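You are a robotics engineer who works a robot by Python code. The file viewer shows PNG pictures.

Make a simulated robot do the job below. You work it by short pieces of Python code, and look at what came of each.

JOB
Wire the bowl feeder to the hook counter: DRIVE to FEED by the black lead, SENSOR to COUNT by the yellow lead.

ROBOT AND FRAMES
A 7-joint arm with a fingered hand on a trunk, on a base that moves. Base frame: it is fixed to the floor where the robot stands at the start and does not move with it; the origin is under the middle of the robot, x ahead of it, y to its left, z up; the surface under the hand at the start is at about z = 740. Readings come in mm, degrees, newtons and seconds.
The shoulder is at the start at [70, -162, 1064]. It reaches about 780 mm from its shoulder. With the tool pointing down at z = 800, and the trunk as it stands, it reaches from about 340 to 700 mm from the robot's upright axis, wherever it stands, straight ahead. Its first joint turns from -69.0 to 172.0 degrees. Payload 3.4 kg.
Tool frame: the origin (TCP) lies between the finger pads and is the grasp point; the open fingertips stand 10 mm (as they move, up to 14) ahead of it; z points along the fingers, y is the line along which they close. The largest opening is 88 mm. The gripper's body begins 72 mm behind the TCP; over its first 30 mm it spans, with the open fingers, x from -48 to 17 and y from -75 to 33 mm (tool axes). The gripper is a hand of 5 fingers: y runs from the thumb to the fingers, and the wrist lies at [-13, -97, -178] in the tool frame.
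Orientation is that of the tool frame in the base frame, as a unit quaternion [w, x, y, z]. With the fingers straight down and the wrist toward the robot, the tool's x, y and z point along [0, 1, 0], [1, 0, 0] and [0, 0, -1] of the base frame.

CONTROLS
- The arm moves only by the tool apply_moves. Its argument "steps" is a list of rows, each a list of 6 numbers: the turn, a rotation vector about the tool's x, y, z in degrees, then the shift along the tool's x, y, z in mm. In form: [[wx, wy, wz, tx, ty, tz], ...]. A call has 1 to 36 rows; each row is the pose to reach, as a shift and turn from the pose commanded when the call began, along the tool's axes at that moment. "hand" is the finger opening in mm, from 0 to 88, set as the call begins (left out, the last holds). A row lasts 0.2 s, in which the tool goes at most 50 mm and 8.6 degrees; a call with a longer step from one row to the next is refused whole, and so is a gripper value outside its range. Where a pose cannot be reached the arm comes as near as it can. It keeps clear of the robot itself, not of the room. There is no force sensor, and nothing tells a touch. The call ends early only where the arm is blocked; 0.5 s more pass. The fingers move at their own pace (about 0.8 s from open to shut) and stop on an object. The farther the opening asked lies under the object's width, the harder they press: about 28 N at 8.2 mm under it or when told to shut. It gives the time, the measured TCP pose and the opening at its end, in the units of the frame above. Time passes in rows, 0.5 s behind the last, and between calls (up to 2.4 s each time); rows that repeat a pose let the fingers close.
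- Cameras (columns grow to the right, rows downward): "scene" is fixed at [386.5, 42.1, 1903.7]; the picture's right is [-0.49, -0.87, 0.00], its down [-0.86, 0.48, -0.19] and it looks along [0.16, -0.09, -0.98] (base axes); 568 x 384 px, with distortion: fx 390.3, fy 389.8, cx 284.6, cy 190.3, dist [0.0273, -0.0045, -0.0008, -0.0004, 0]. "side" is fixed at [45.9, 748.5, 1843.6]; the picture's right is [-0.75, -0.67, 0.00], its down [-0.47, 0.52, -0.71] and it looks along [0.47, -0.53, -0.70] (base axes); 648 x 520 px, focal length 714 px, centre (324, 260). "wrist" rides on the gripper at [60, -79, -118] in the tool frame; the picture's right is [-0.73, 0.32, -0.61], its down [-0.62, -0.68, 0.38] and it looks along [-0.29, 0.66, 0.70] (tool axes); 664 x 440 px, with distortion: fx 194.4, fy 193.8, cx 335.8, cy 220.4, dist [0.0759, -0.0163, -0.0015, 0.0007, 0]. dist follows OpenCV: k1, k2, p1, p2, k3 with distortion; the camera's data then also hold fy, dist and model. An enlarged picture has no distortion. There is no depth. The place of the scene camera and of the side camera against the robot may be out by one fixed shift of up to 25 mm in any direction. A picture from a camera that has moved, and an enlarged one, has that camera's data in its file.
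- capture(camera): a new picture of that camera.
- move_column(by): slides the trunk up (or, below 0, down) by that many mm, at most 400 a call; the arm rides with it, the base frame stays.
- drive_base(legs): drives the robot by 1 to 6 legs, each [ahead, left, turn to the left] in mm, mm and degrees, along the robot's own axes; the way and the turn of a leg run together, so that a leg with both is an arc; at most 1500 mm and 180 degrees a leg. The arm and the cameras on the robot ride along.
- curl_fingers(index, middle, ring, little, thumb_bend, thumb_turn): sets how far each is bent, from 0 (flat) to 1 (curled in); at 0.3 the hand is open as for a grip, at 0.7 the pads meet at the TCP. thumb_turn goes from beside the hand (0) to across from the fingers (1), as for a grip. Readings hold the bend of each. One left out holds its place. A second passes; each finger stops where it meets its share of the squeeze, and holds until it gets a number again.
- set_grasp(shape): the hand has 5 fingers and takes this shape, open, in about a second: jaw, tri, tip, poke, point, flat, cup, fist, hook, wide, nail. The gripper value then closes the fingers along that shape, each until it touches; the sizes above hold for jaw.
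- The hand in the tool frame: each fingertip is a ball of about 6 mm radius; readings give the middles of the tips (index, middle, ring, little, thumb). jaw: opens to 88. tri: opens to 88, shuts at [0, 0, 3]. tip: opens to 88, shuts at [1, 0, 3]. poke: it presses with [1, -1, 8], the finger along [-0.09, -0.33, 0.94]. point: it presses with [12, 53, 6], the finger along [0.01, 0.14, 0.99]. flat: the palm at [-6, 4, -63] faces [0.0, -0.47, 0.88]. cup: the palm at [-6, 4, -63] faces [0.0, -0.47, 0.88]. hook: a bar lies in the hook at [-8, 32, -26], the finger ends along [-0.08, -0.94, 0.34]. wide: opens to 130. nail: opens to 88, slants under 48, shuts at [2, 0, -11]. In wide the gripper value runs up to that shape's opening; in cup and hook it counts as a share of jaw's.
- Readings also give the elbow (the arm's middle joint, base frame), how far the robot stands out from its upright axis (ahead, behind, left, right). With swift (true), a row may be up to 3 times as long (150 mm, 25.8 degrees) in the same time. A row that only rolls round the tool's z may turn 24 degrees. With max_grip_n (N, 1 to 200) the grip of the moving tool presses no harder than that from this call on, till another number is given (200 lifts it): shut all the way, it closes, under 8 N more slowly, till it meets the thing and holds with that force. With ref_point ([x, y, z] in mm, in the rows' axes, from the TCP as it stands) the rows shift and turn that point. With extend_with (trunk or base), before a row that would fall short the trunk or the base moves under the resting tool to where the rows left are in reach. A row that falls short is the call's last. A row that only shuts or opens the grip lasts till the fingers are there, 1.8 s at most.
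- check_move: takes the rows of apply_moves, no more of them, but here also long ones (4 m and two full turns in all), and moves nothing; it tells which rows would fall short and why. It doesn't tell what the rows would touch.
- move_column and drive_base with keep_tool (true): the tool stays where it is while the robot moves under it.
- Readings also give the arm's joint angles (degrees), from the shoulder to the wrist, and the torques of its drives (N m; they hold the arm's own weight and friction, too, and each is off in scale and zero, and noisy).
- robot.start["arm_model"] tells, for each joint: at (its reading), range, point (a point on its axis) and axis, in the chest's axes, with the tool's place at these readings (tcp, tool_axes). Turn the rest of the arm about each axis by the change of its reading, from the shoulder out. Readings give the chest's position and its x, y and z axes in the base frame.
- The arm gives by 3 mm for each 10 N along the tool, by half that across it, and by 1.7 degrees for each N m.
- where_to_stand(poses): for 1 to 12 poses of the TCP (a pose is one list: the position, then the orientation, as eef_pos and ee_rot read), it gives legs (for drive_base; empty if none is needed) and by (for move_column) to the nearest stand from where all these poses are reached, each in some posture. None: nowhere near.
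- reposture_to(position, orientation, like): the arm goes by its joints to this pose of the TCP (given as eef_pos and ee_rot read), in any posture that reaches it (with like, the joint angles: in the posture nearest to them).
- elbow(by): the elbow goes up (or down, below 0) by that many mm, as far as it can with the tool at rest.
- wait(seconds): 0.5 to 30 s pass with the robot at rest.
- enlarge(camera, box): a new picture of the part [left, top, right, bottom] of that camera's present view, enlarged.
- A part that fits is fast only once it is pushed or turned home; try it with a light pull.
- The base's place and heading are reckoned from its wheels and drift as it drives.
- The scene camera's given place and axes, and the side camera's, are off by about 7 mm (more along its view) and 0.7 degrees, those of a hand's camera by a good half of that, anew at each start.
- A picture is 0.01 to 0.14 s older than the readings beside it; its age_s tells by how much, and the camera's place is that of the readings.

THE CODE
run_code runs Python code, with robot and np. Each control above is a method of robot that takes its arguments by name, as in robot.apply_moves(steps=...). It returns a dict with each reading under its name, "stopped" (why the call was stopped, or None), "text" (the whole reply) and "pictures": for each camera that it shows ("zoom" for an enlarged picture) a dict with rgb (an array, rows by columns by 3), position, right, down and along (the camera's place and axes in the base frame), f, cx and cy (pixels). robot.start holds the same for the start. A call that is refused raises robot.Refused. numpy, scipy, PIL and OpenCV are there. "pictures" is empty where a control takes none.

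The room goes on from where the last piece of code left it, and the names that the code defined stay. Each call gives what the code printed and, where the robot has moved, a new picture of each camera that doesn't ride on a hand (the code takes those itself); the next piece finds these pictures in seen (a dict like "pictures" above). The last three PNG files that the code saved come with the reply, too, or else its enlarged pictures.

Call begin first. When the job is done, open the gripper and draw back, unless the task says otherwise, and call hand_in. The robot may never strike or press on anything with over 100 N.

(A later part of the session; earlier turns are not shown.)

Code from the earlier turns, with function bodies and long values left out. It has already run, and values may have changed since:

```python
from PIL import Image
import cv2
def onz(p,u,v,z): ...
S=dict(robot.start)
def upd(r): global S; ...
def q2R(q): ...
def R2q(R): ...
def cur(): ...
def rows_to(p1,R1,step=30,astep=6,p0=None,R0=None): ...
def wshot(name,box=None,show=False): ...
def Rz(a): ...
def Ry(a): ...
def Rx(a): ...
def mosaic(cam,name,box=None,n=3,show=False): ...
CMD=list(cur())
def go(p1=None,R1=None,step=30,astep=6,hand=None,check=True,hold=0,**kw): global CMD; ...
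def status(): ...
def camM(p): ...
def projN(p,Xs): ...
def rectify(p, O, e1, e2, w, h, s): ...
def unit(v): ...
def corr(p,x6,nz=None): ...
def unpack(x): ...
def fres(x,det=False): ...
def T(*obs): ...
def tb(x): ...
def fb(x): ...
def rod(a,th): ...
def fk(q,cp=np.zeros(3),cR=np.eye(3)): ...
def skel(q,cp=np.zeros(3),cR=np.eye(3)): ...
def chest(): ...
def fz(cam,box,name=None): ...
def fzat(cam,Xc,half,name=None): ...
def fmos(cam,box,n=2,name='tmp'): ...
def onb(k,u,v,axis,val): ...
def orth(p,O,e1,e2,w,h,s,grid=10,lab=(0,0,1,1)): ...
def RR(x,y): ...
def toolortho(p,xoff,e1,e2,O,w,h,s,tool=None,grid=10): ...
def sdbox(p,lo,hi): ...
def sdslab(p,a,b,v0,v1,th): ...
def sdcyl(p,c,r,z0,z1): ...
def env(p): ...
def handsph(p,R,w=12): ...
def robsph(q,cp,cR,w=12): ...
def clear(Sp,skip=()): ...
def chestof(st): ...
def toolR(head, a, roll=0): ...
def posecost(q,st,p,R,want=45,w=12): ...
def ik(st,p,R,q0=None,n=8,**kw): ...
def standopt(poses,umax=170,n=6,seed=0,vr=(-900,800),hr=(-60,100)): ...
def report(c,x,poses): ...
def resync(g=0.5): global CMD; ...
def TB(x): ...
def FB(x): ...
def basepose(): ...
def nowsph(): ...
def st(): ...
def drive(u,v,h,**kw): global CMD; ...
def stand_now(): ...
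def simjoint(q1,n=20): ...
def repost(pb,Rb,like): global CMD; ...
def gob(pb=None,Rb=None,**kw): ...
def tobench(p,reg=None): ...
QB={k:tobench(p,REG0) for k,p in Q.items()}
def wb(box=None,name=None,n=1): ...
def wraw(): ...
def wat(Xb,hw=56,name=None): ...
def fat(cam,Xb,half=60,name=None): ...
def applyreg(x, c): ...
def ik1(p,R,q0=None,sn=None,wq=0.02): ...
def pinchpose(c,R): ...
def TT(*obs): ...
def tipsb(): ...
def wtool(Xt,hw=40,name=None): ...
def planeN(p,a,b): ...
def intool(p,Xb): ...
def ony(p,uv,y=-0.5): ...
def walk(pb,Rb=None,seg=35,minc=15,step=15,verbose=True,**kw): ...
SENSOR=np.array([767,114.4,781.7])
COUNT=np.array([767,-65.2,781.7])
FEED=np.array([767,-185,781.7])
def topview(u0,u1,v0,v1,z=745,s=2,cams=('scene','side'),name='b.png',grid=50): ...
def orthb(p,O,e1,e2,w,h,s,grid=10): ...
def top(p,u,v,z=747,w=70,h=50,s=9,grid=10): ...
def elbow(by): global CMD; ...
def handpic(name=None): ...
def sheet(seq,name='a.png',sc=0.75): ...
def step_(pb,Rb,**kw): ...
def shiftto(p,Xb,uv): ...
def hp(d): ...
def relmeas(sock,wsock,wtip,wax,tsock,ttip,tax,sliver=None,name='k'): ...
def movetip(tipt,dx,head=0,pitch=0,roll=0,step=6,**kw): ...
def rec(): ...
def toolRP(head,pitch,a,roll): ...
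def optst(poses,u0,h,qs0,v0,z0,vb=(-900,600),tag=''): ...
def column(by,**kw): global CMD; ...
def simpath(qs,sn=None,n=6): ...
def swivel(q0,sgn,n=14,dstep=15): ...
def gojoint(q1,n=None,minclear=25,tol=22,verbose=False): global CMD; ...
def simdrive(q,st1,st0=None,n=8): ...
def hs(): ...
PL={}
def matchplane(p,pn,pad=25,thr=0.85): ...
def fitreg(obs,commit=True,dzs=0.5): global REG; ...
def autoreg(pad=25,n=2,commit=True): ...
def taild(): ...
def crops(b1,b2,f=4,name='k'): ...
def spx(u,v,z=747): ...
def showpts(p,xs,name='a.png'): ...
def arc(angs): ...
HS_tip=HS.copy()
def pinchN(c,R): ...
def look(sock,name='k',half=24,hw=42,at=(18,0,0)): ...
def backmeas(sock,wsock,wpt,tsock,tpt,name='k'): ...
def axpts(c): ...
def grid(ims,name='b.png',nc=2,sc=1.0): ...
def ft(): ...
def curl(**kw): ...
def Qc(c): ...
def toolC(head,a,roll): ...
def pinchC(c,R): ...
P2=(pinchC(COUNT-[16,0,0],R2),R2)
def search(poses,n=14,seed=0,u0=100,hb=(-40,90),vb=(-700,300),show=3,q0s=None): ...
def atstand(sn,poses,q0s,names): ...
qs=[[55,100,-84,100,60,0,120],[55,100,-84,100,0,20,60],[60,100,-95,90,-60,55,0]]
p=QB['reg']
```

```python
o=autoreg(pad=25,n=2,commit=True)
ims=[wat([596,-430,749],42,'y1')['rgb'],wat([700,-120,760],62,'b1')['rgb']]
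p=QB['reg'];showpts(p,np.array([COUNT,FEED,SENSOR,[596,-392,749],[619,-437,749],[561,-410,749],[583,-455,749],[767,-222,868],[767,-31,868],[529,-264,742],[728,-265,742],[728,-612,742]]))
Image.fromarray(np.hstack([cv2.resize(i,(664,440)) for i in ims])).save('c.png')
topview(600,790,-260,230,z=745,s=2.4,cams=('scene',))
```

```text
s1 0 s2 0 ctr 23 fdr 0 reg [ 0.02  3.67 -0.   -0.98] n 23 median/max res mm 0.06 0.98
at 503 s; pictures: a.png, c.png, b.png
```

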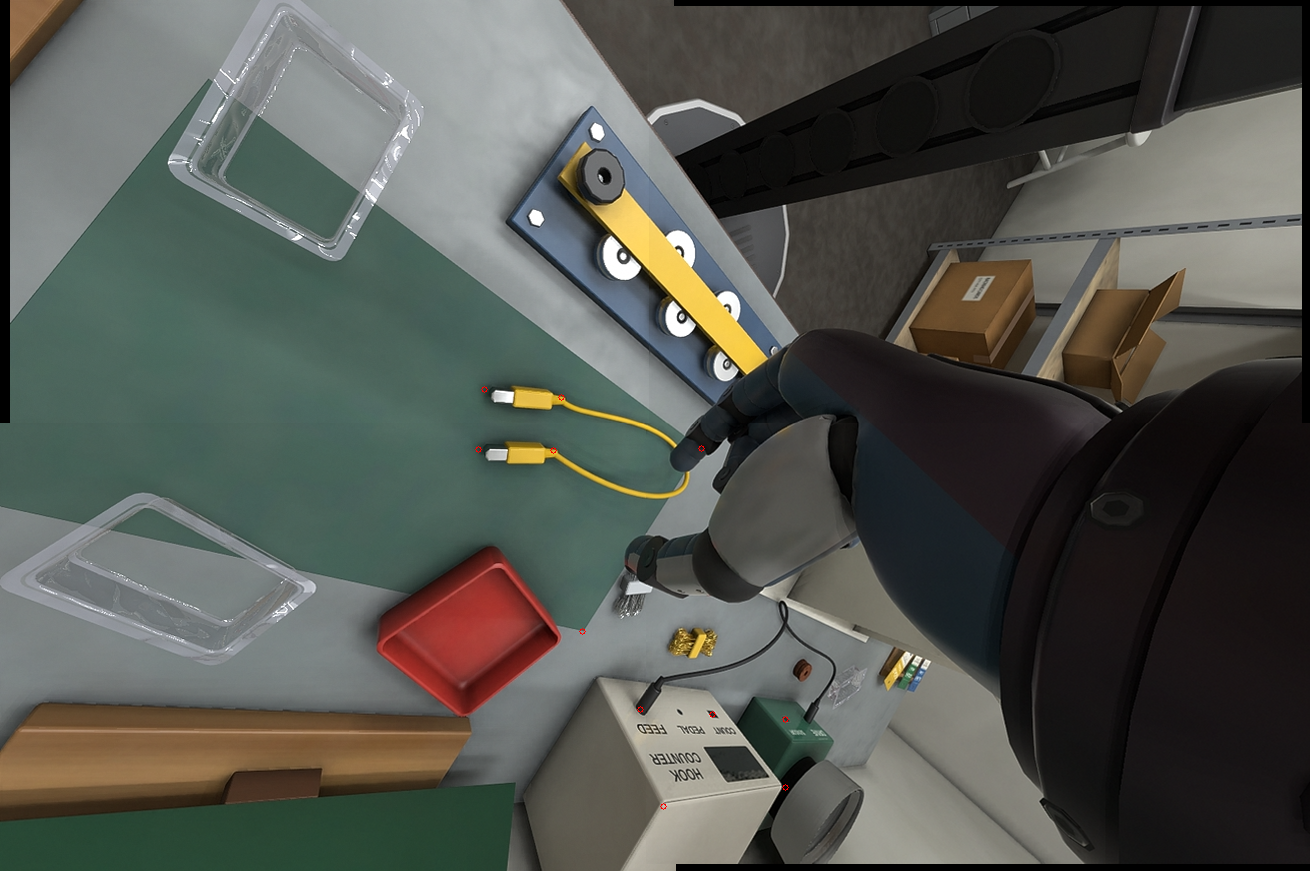

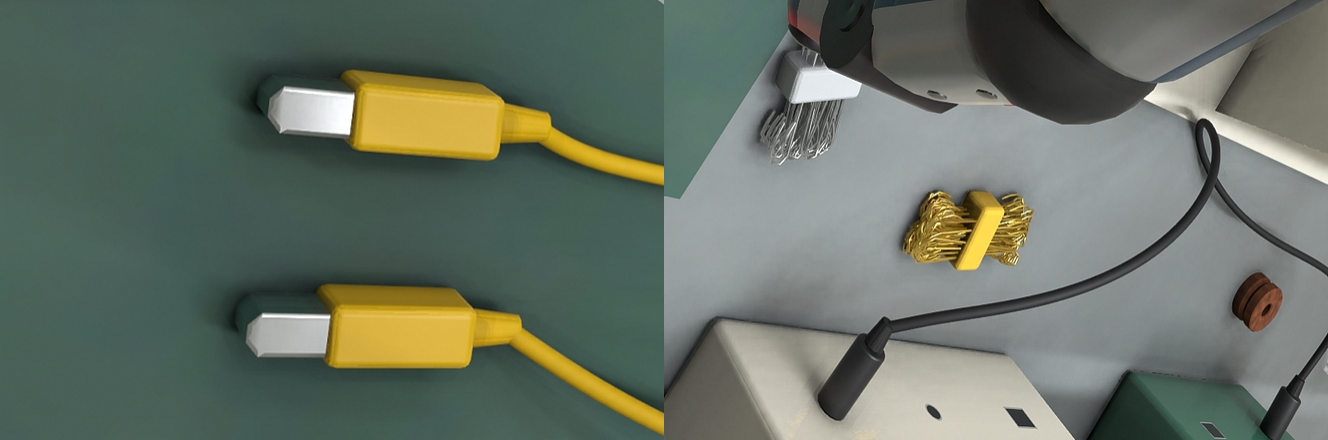

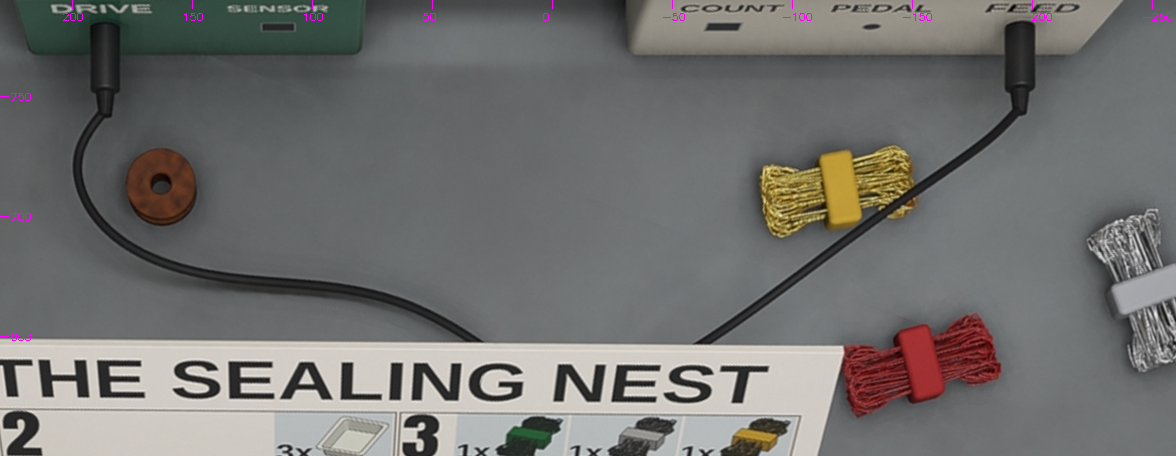

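```python
cw=np.array([(226,325),(290,315),(350,303),(420,282),(480,255),(520,222),(548,185),(553,150),(542,122)],float)
cwd=np.vstack([np.linspace(cw[i],cw[i+1],30) for i in range(len(cw)-1)])
C=QB['topscene']['position'];BL=[]
for x,y in [(1020,112),(985,140),(950,165),(915,190),(880,215),(840,245),(800,275),(750,310),(700,343)]:
    X=np.array([790-y/2.4,230-x/2.4,745]);best=None
    for z in np.arange(741,840,0.5):
        Y=X+(C-X)*(z-745)/(C[2]-745);e=projN(QB['b1'],Y)[0];d=np.linalg.norm(cwd-e,axis=1).min()
        if best is None or d<best[0]: best=(d,Y)
    BL.append(best[1]);print(np.round(best[1]),round(best[0],1))
BL=np.array(BL)
def leadclear(Sp,L):
    Ld=np.vstack([np.linspace(L[i],L[i+1],8) for i in range(len(L)-1)])
    d=np.linalg.norm(Sp[:,None,:3]-Ld[None],axis=2)-Sp[:,3:4]-2;i=np.argsort(d.min(1))[:5]
    return [(int(k),round(float(d[k].min()),1),np.round(Sp[k,:3]-Ld[d[k].argmin()]).astype(int).tolist()) for k in i]
print(leadclear(handsph(*P2),BL))
```

```text
[ 731. -184.  786.] 1.2
[ 717. -168.  794.] 0.6
[ 705. -153.  801.] 0.4
[ 694. -138.  806.] 0.7
[ 684. -123.  808.] 0.9
[ 671. -107.  810.] 0.0
[660. -92. 809.] 0.4
[647. -73. 804.] 0.4
[636. -54. 794.] 0.3
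[(22, -12.3, [0, -1, 10]), (21, -3.5, [10, 4, 15]), (13, 6.4, [4, 6, -18]), (24, 14.3, [-3, -7, 38]), (10, 15.2, [10, 12, -21])]
at 503 s; pictures: none, as the robot has not moved
```

```python
HS=HS_tip;print(stand_now())
for hd,a,roll in((-54,0,55),(-54,-15,50),(-40,0,55),(126,0,0),(110,10,10),(100,20,0)):
    R=toolR(hd,a,roll);print(hd,a,roll)
    for c in([690,-132,807],[655,-160,768]):
        p=pinchpose(c,R);print('   ',ik1(p,R,np.array([60,100,-110,90,-20,20,-60.]))[1])
```

```text
[  93.19 -119.06   59.42 1229.4 ]
-54 0 55
    q [  51   92 -109   98   49  -20 -117] err 0.0 elbow [ 536. -294. 1213.] wrist [ 607. -176.  989.] arm [(60.4, 'sign', 5), (70.3, 'shelf', 7)] hand [(37.7, 'gold', 0), (39.4, 'red', 1)]
    q [  52   89 -123   98   10  -16  -76] err 0.0 elbow [ 539. -284. 1198.] wrist [ 572. -204.  950.] arm [(87.0, 'sign', 5), (96.0, 'green', 0)] hand [(-2.0, 'red', 0), (10.0, 'table', 0)]
-54 -15 50
    q [  77   93 -133   87  -60   21  -18] err 0.4 elbow [ 533. -299. 1210.] wrist [ 649. -203.  995.] arm [(37.0, 'shelf', 6), (53.8, 'sign2', 7)] hand [(38.5, 'gold', 0), (40.7, 'red', 1)]
    q [  50   89 -121   88  -25    9  -51] err 0.0 elbow [ 538. -288. 1201.] wrist [ 615. -231.  956.] arm [(71.3, 'counter', 2), (72.6, 'shelf', 8)] hand [(-1.3, 'red', 0), (10.7, 'table', 0)]
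-40 0 55
    q [  62   93 -121   94 -109   14   26] err 0.0 elbow [ 533. -299. 1214.] wrist [ 620. -195.  989.] arm [(60.7, 'shelf', 7), (74.5, 'sign2', 7)] hand [(37.6, 'gold', 0), (40.3, 'red', 1)]
    q [  52   89 -124   94    0   -7  -81] err 0.0 elbow [ 538. -288. 1200.] wrist [ 585. -223.  950.] arm [(91.2, 'counter', 2), (92.3, 'shelf', 9)] hand [(-2.0, 'red', 0), (10.0, 'table', 0)]
126 0 0
    q [  94   97 -147   94 -164   14  -93] err 5.1 elbow [ 521. -316. 1205.] wrist [ 626. -196.  996.] arm [(44.5, 'sign', 2), (54.1, 'shelf', 5)] hand [(51.8, 'gold', 0), (55.1, 'red', 17)]
    q [  62   88 -138   86  -74  -23 -172] err 7.9 elbow [ 541. -282. 1196.] wrist [ 606. -248.  944.] arm [(82.4, 'shelf', 8), (91.0, 'sign', 2)] hand [(5.3, 'red', 17), (17.0, 'table', 0)]
110 10 10
    q [  78   93 -133   89 -135   11  -97] err 0.3 elbow [ 532. -299. 1210.] wrist [ 644. -196.  996.] arm [(40.0, 'shelf', 6), (43.7, 'sign', 2)] hand [(44.9, 'gold', 0), (50.9, 'red', 17)]
    q [  64   89 -135   87  -55  -11 -172] err 3.2 elbow [ 540. -285. 1200.] wrist [ 616. -233.  954.] arm [(69.9, 'sign', 2), (72.2, 'shelf', 8)] hand [(4.6, 'red', 0), (16.0, 'table', 0)]
100 20 0
    q [ -53   97  -22   93  -49  -29 -161] err 0.3 elbow [ 550. -266. 1225.] wrist [ 608. -222.  972.] arm [(51.4, 'sign', 2), (68.0, 'shelf', 8)] hand [(47.3, 'gold', 0), (49.1, 'red', 17)]
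    q [  53   87 -133   91  -53  -35 -161] err 0.2 elbow [ 540. -282. 1192.] wrist [ 573. -250.  933.] arm [(73.6, 'sign', 2), (92.3, 'silver', 0)] hand [(8.0, 'red', 17), (20.0, 'table', 0)]
at 503 s; pictures: none, as the robot has not moved
```

```python
RL=toolR(-50,0,50);cL=np.array([692,-135.5,806.5]);pL=pinchpose(cL,RL)
walk([610,-300,900],toolR(-70,0,45),minc=35,seg=45,step=22)
walk(pL-RL[:,2]*60,RL,minc=30,seg=40,step=20)
walk(pL-RL[:,2]*30,RL,minc=30,seg=40,step=12)
def two(Xb,hw=50,half=30,cam='scene'):
    p=wat(Xb,hw,'k');q=fat(cam,Xb,half,'kt')
    Image.fromarray(np.hstack([cv2.copyMakeBorder(c['rgb'],0,max(0,522-c['rgb'].shape[0]),0,0,0) for c in(p,q)])).save('a.png')
    return p,q
p,q=two(cL,60);print(projN(p,BL)[0].round(),projN(q,BL)[0].round())
```

```text
tcp [ 610.1 -300.   899.2] res [ 0.1 -0.1 -0.8  0.   0.  -0.2] w 34.7 J [  5 119 -93 116 -54  -4   2] elbow [ 508. -301. 1354.] cz 1229.8 | arm [(130.8, 'shelf', 0), (150.4, 'sign2', 5)] hand [(121.4, 'straightener', 2), (134.8, 'silver', 0)]
tcp [ 654.8 -166.5  846.5] res [ 0.4 -0.3  0.2  0.1  0.1 -0.3] w 34.7 J [-41 114 -43 109 -38 -12 -15] elbow [ 563. -215. 1296.] cz 1228.9 | arm [(58.4, 'shelf', 4), (84.4, 'sign2', 4)] hand [(67.2, 'red', 0), (79.2, 'table', 0)]
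tcp [ 673.  -152.7  826.8] res [ 0.8 -1.3 -0.2  0.1  0.2  0.1] w 34.7 J [-51 112 -32 103 -35  -9 -17] elbow [ 569. -208. 1276.] cz 1228.9 | arm [(56.1, 'shelf', 4), (69.3, 'sign2', 7)] hand [(48.6, 'red', 0), (57.0, 'gold', 0)]
[[ 40. -62.]
 [140.  34.]
 [232. 128.]
 [317. 212.]
 [398. 288.]
 [485. 364.]
 [559. 422.]
 [628. 473.]
 [675. 506.]] [[444. -36.]
 [397.  42.]
 [348. 115.]
 [299. 188.]
 [249. 261.]
 [194. 349.]
 [138. 436.]
 [ 65. 542.]
 [-10. 644.]]
at 511 s; pictures: scene, side, a.png
```

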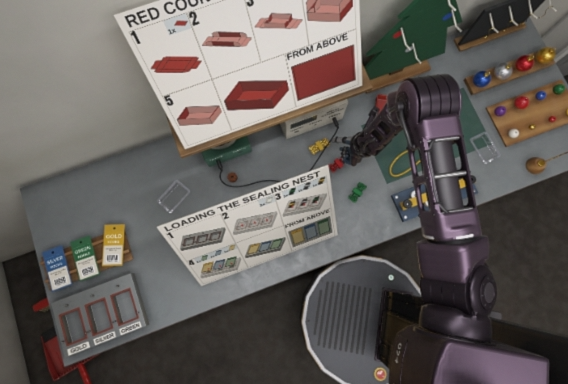

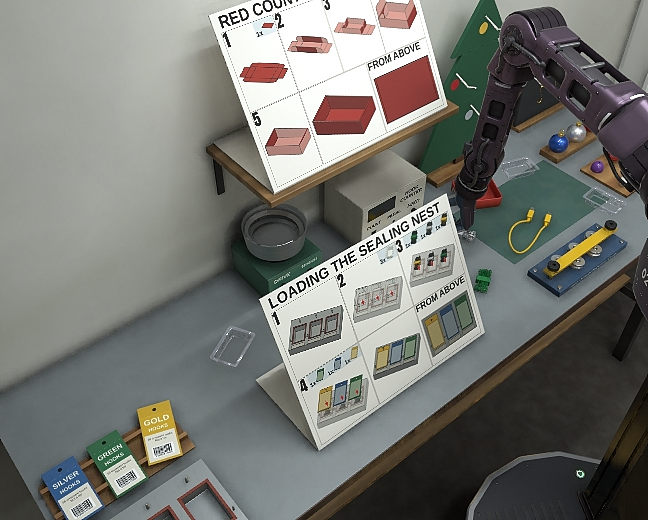

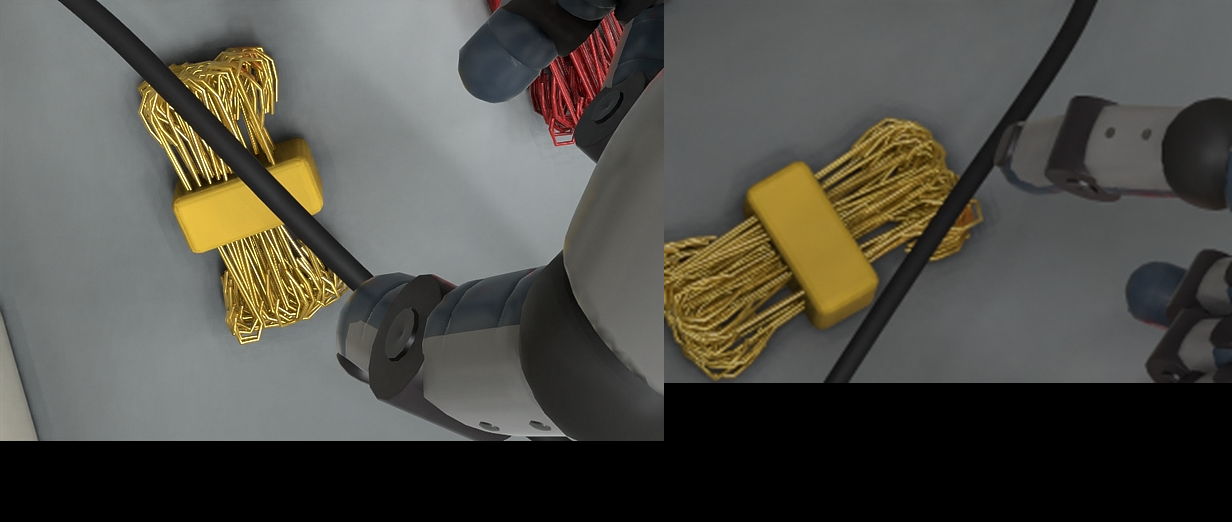

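```python
def trilead(pc,cw,qc,cq,zr=(741,850)):
    cw=np.array(cw,float);cwd=np.vstack([np.linspace(cw[i],cw[i+1],40) for i in range(len(cw)-1)]);out=[]
    for x,y in cq:
        best=None
        for z in np.arange(*zr,0.25):
            Y=onz(qc,x,y,z);d=np.linalg.norm(cwd-projN(pc,Y)[0],axis=1).min()
            if best is None or d<best[0]: best=(d,Y)
        out.append(best[1]);print(np.round(best[1],1),round(best[0],1))
    return np.array(out)
L_=trilead(p,[(72,0),(150,68),(232,155),(300,222),(360,277),(420,330)],q,[(348,115),(299,188),(250,262)])
cL=L_[1];pL=pinchpose(cL,RL)
gob(pL+RL[:,2]*1.5,RL,step=8,hold=1);st()
p,q=two(cL,50)
```

```text
[ 701.5 -149.2  814.8] 0.3
[ 690.8 -134.8  818.2] 0.2
[ 681.  -121.2  818. ] 2.8
tcp [ 687.5 -134.4  817.6] res [-1.6  1.1 -0.9  0.2  0.2  0. ] w 34.7 J [-58 113 -22  98 -33  -6 -17] elbow [ 573. -197. 1264.] cz 1228.9 | arm [(47.9, 'shelf', 7), (56.5, 'sign2', 7)] hand [(41.4, 'red', 0), (42.0, 'gold', 0)]
at 512 s; pictures: scene, side, a.png
```

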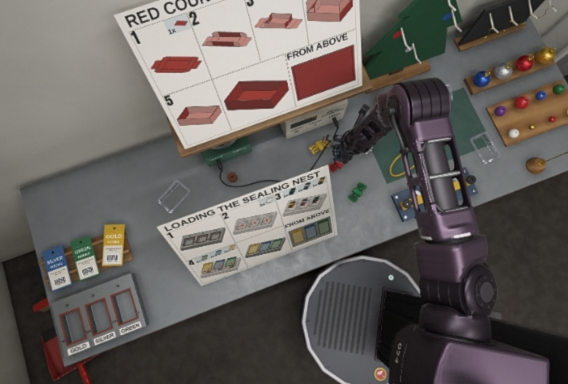

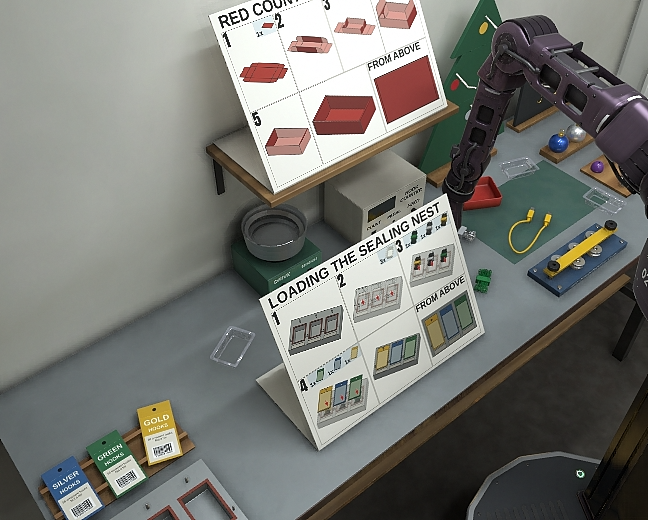

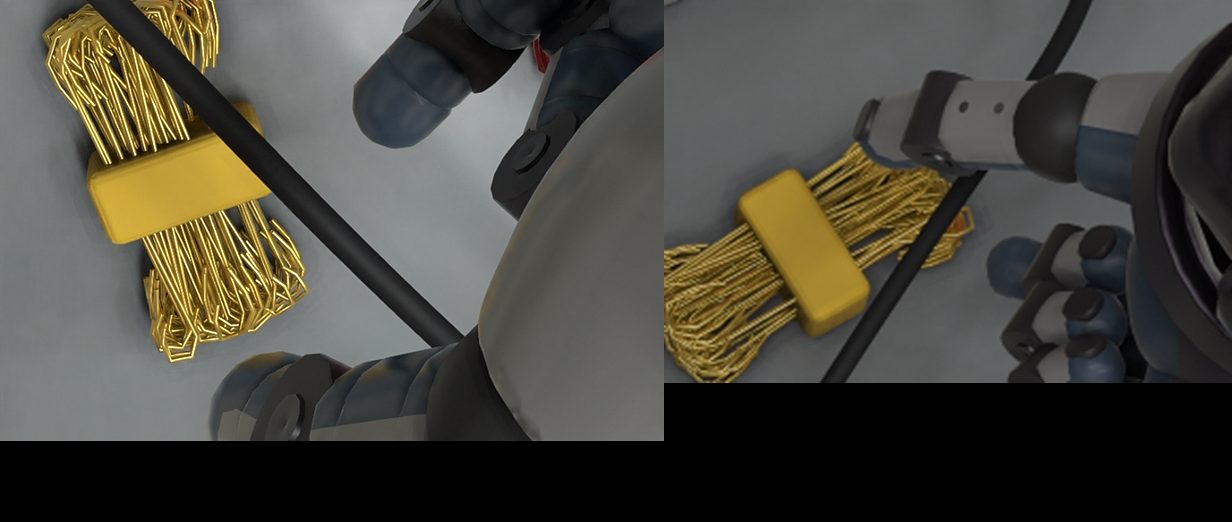

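```python
gob(pL+RL[:,2]*4.5,RL,step=8)
go(hand=2,hold=4,check=False,max_grip_n=5);print(S['gripper_width'],ft()[[0,4]].ravel())
ims=[wtool((0,0,0),50,'k')['rgb']]
p0=TB(CMD[0]).copy()
for d in([-22,-13,-8],[-38,-22,-25]):
    walk(p0+d,None,minc=30,step=7)
    ims.append(wtool((0,0,0),50,'k')['rgb'])
ims.append(wb(None,'w')['rgb'])
grid(ims,'a.png');topview(600,790,-260,230,z=745,s=2.4,cams=('scene',))
```

```text
1.6 [ 0.7  7.5  4.4 -0.3 -6.8  2.3]
tcp [ 668.3 -147.4  808.7] res [-0.8 -0.5  0.1  0.1  0.2  0.1] w 1.6 J [-60 112 -24 101 -34 -10 -18] elbow [ 572. -202. 1258.] cz 1228.9 | arm [(64.4, 'shelf', 8), (69.6, 'sign', 5)] hand [(38.3, 'red', 0), (47.0, 'gold', 0)]
tcp [ 653.1 -154.3  791.9] res [0.3 1.5 0.3 0.1 0.1 0.1] w 1.6 J [-66 110 -20 102 -31 -14 -21] elbow [ 573. -207. 1243.] cz 1228.2 | arm [(74.8, 'shelf', 9), (77.0, 'sign', 5)] hand [(21.8, 'red', 0), (33.8, 'table', 0)]
at 518 s; pictures: scene, side, a.png, b.png
```

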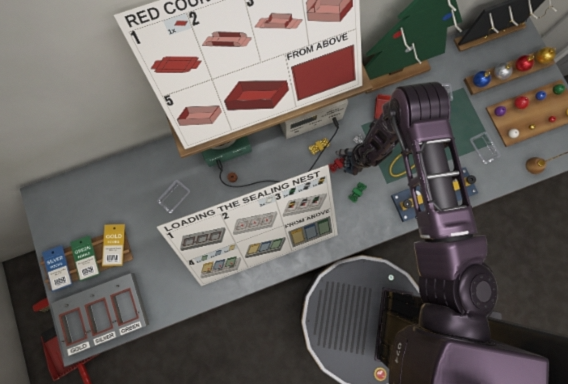

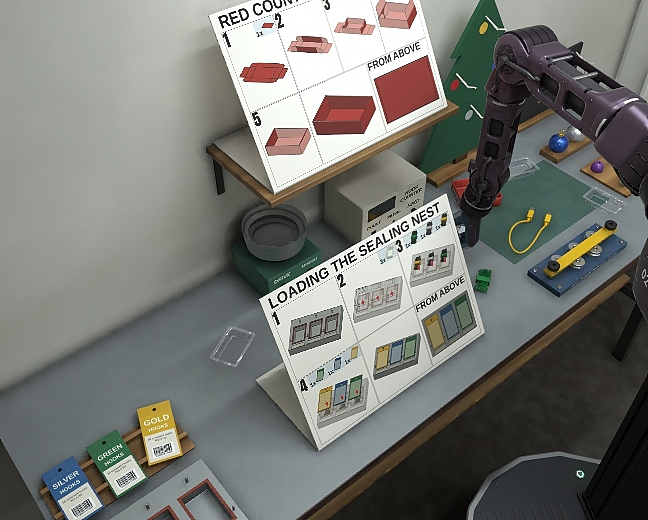

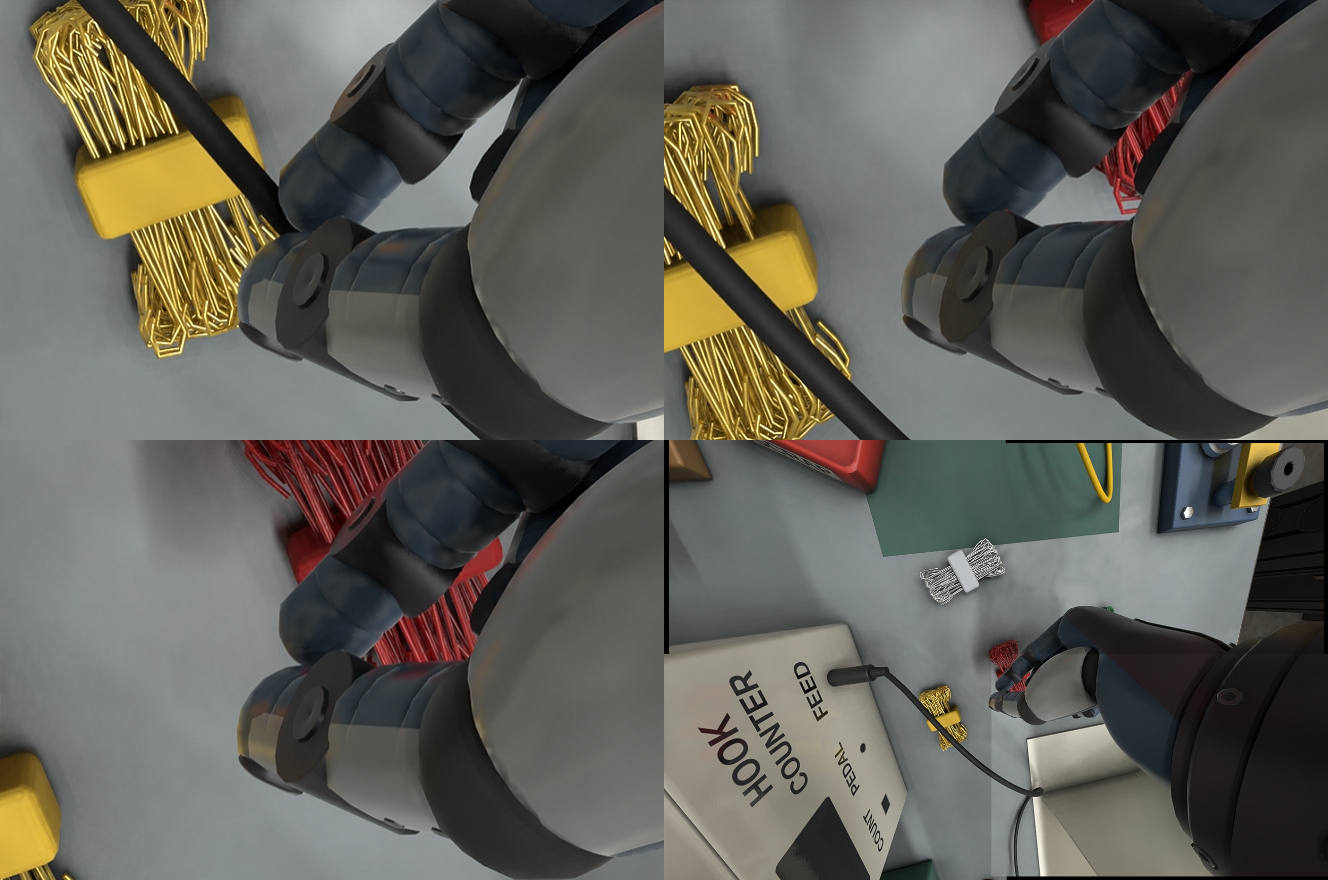

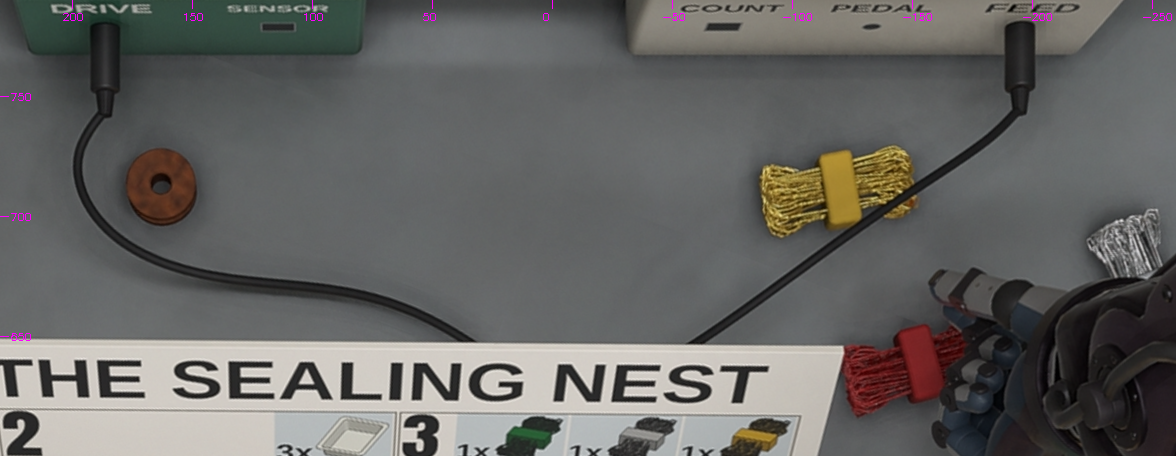

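```python
go(hand=34,hold=2,check=False)
cL=np.array([695,-137,806.]);pL=pinchpose(cL,RL)
walk(pL-RL[:,2]*25,RL,minc=30,step=12)
gob(pL+RL[:,2]*9,RL,step=8,hold=1);st()
ims=[wtool((0,0,0),50,'k')['rgb']]
go(hand=0.5,hold=4,check=False,max_grip_n=5);print(S['gripper_width'],ft()[[0,4]].ravel())
ims.append(wtool((0,0,0),50,'k')['rgb'])
p0=TB(CMD[0]).copy()
walk(p0+[-22,-13,-2],None,minc=30,step=7)
ims.append(wtool((0,0,0),50,'k')['rgb'])
ims.append(wb(None,'w')['rgb'])
grid(ims,'a.png');topview(600,790,-260,230,z=745,s=2.4,cams=('scene',))
```

```text
tcp [ 679.2 -150.3  822.6] res [ 1.3  0.  -0.7  0.1 -0.3  0. ] w 32.1 J [-52 112 -30 102 -33  -8 -20] elbow [ 570. -208. 1271.] cz 1228.2 | arm [(56.7, 'shelf', 4), (66.0, 'sign2', 7)] hand [(46.0, 'red', 0), (51.7, 'gold', 0)]
tcp [ 699.4 -133.7  801.1] res [ 1.5 -0.1 -0.3 -0.1 -0.2  0.2] w 32.1 J [-66 111 -15  94 -31  -5 -20] elbow [ 575. -197. 1245.] cz 1228.2 | arm [(42.7, 'shelf', 7), (51.6, 'sign2', 8)] hand [(23.9, 'gold', 0), (29.7, 'red', 1)]
0.0 [ 1.5  2.1  2.3 -0.3 -3.7  3.4]
tcp [ 678.5 -148.   797.3] res [ 2.4 -1.5 -2.1 -0.  -0.4  0.1] w 0.0 J [-64 110 -19  98 -31  -9 -20] elbow [ 577. -205. 1247.] cz 1229.1 | arm [(56.0, 'shelf', 8), (63.7, 'sign2', 8)] hand [(29.8, 'red', 0), (32.8, 'gold', 0)]
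at 526 s; pictures: scene, side, a.png, b.png
```

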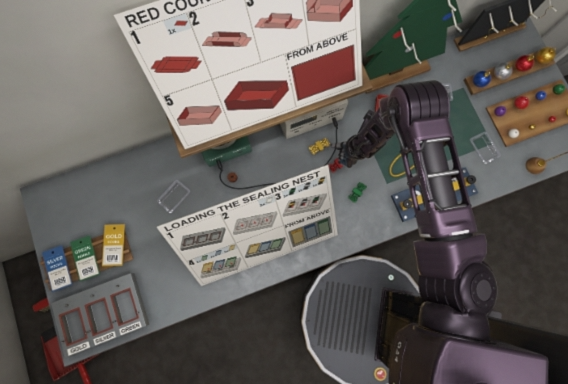

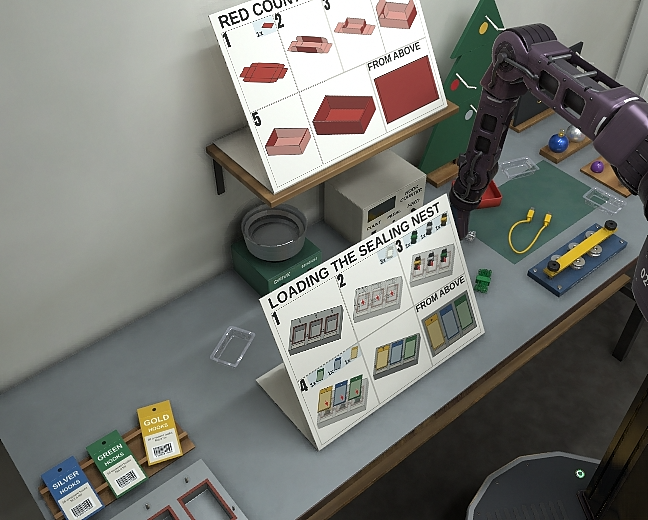

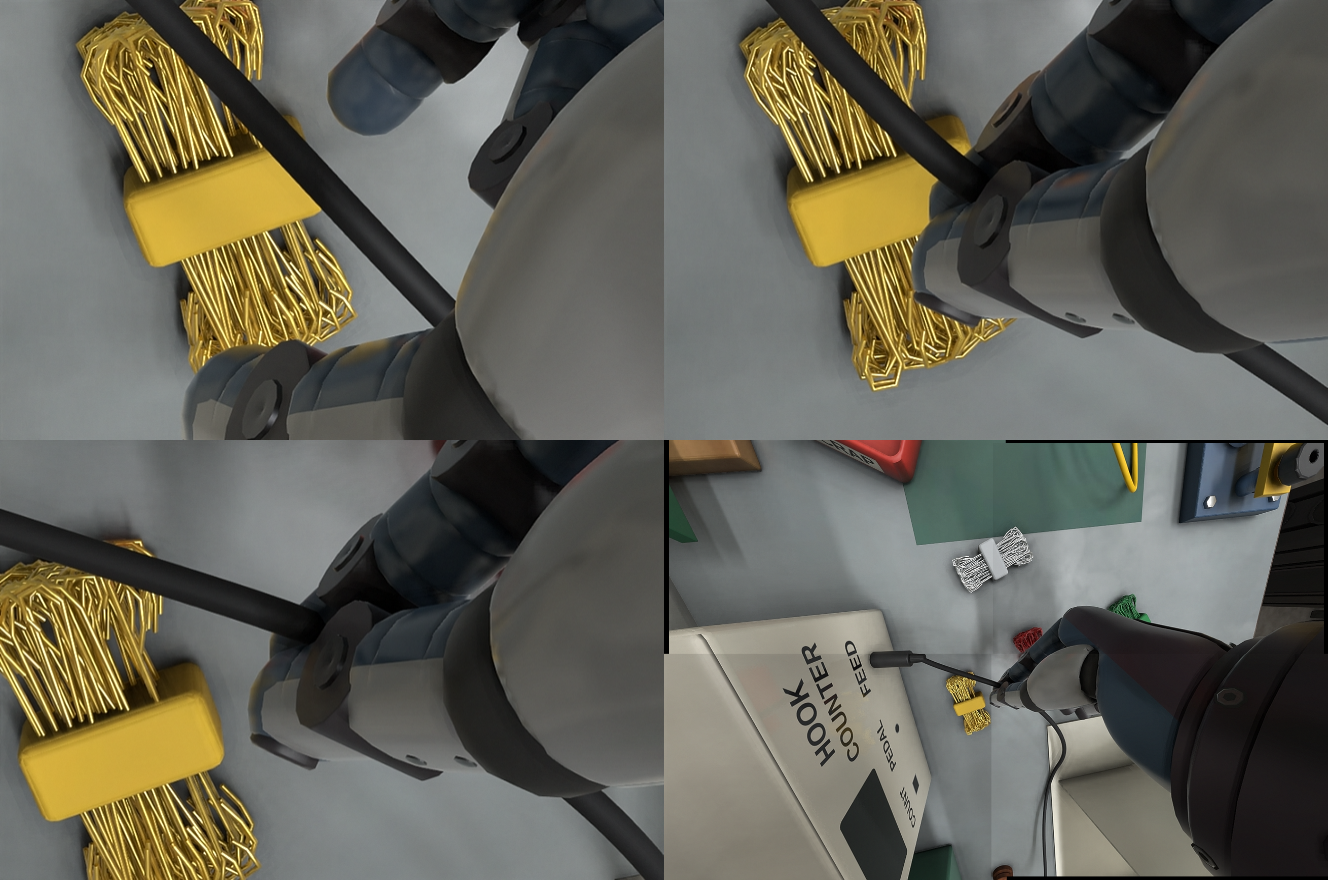

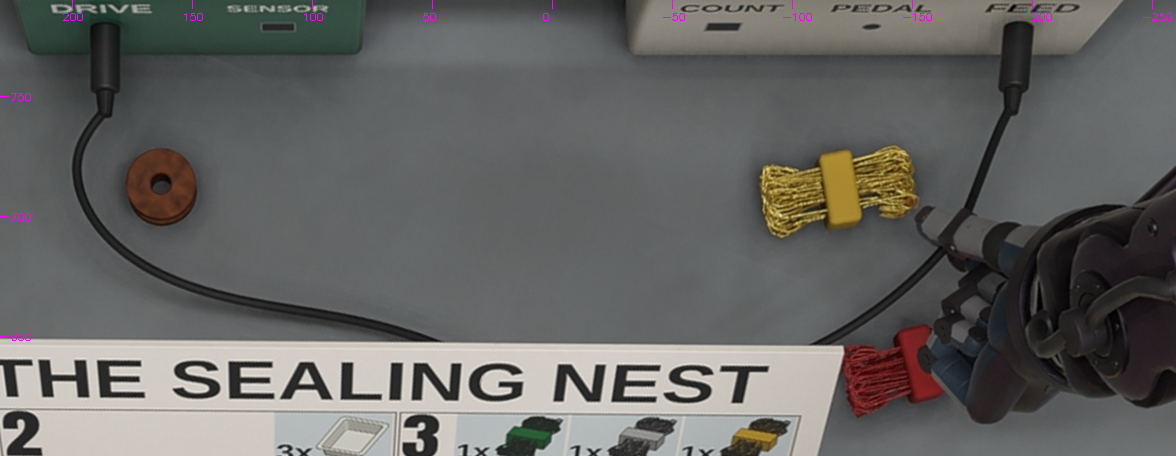

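```python
gob(p0+[-19,-20,-8],step=5)
go(hand=2,hold=3,check=False,max_grip_n=5);st()
ims=[wtool((0,0,0),50,'k')['rgb'],wat(FEED+[-14,0,0],30,'k')['rgb']]
walk(p0+[-22,-27,-20],None,minc=30,step=6)
ims+=[wb(None,'w')['rgb'],wat(FEED+[-14,0,0],30,'k')['rgb']]
grid(ims,'a.png');topview(600,790,-260,230,z=745,s=2.4,cams=('scene',))
```

```text
tcp [ 678.  -152.4  792.8] res [-0.7  1.5 -0.6  0.1 -0.   0.3] w 2.0 J [-66 109 -17  97 -32  -8 -21] elbow [ 573. -210. 1241.] cz 1227.8 | arm [(58.3, 'shelf', 8), (66.6, 'sign2', 9)] hand [(24.1, 'red', 0), (28.9, 'gold', 0)]
tcp [ 674.9 -160.4  782.6] res [-0.9  0.5  1.2  0.1 -0.2  0. ] w 2.0 J [-64 103 -14  96  -4  -7 -54] elbow [ 567. -238. 1228.] cz 1226.3 | arm [(62.0, 'shelf', 8), (71.4, 'sign2', 9)] hand [(14.1, 'red', 0), (24.1, 'gold', 0)]
at 529 s; pictures: scene, side, a.png, b.png
```

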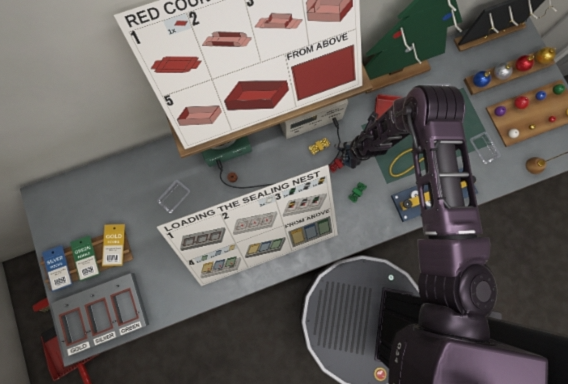

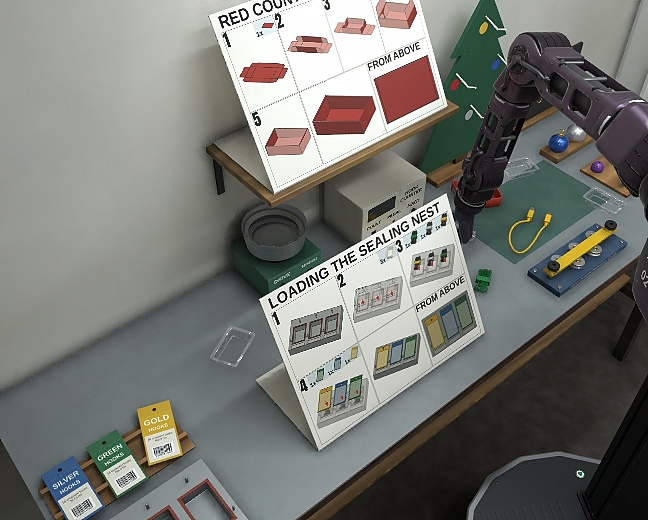

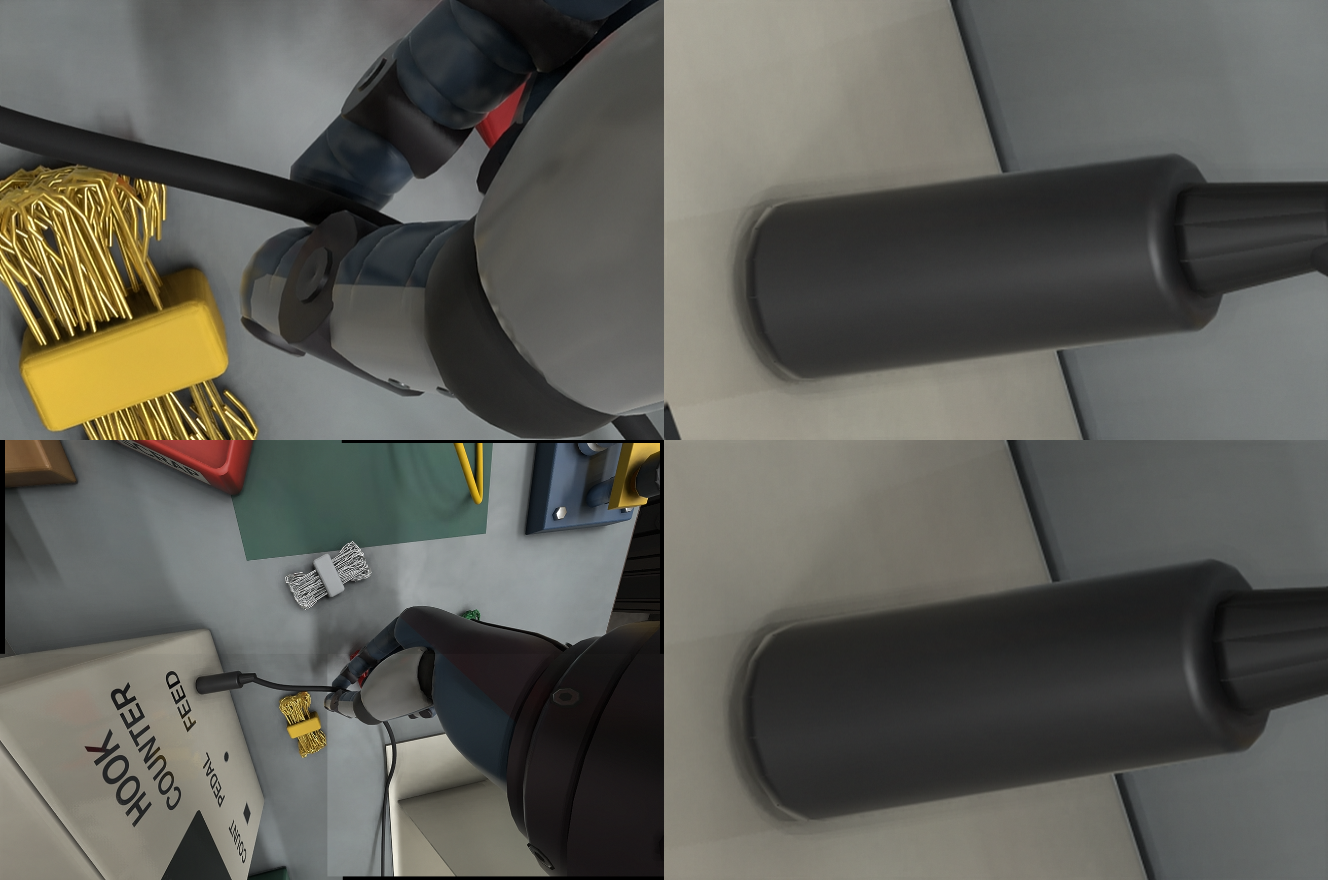

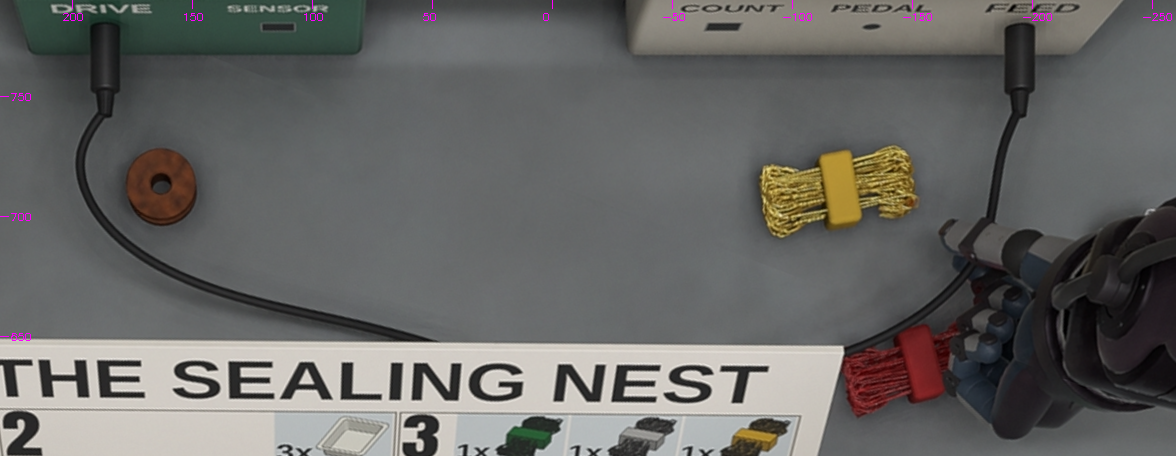

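```python
gob(p0+[-22,-29,-27],step=4,hold=1)
go(hand=14,hold=3,check=False)
gob(TB(CMD[0])-RL[:,2]*28,step=6);st()
walk(TB(CMD[0])+[-25,-50,35],None,minc=30)
p=wb(None,'w',2);Image.fromarray(p['rgb']).save('a.png');topview(600,790,-260,230,z=745,s=2.4,cams=('scene',))
```

```text
tcp [ 658.6 -176.   793.7] res [-0.8  0.6  1.3  0.  -0.   0.2] w 14.2 J [-29  97 -44 100  23 -10 -89] elbow [ 550. -276. 1236.] cz 1228.4 | arm [(79.2, 'shelf', 8), (91.7, 'sign2', 8)] hand [(23.9, 'red', 0), (35.9, 'table', 0)]
tcp [ 633.8 -226.2  827. ] res [-0.7  0.4 -0.4 -0.4  0.2  0.1] w 14.3 J [  6 104 -86 108  -7  -8 -63] elbow [ 533. -301. 1275.] cz 1228.4 | arm [(102.7, 'shelf', 5), (123.0, 'sign2', 5)] hand [(57.7, 'silver', 0), (69.0, 'table', 0)]
at 538 s; pictures: scene, side, a.png, b.png
```

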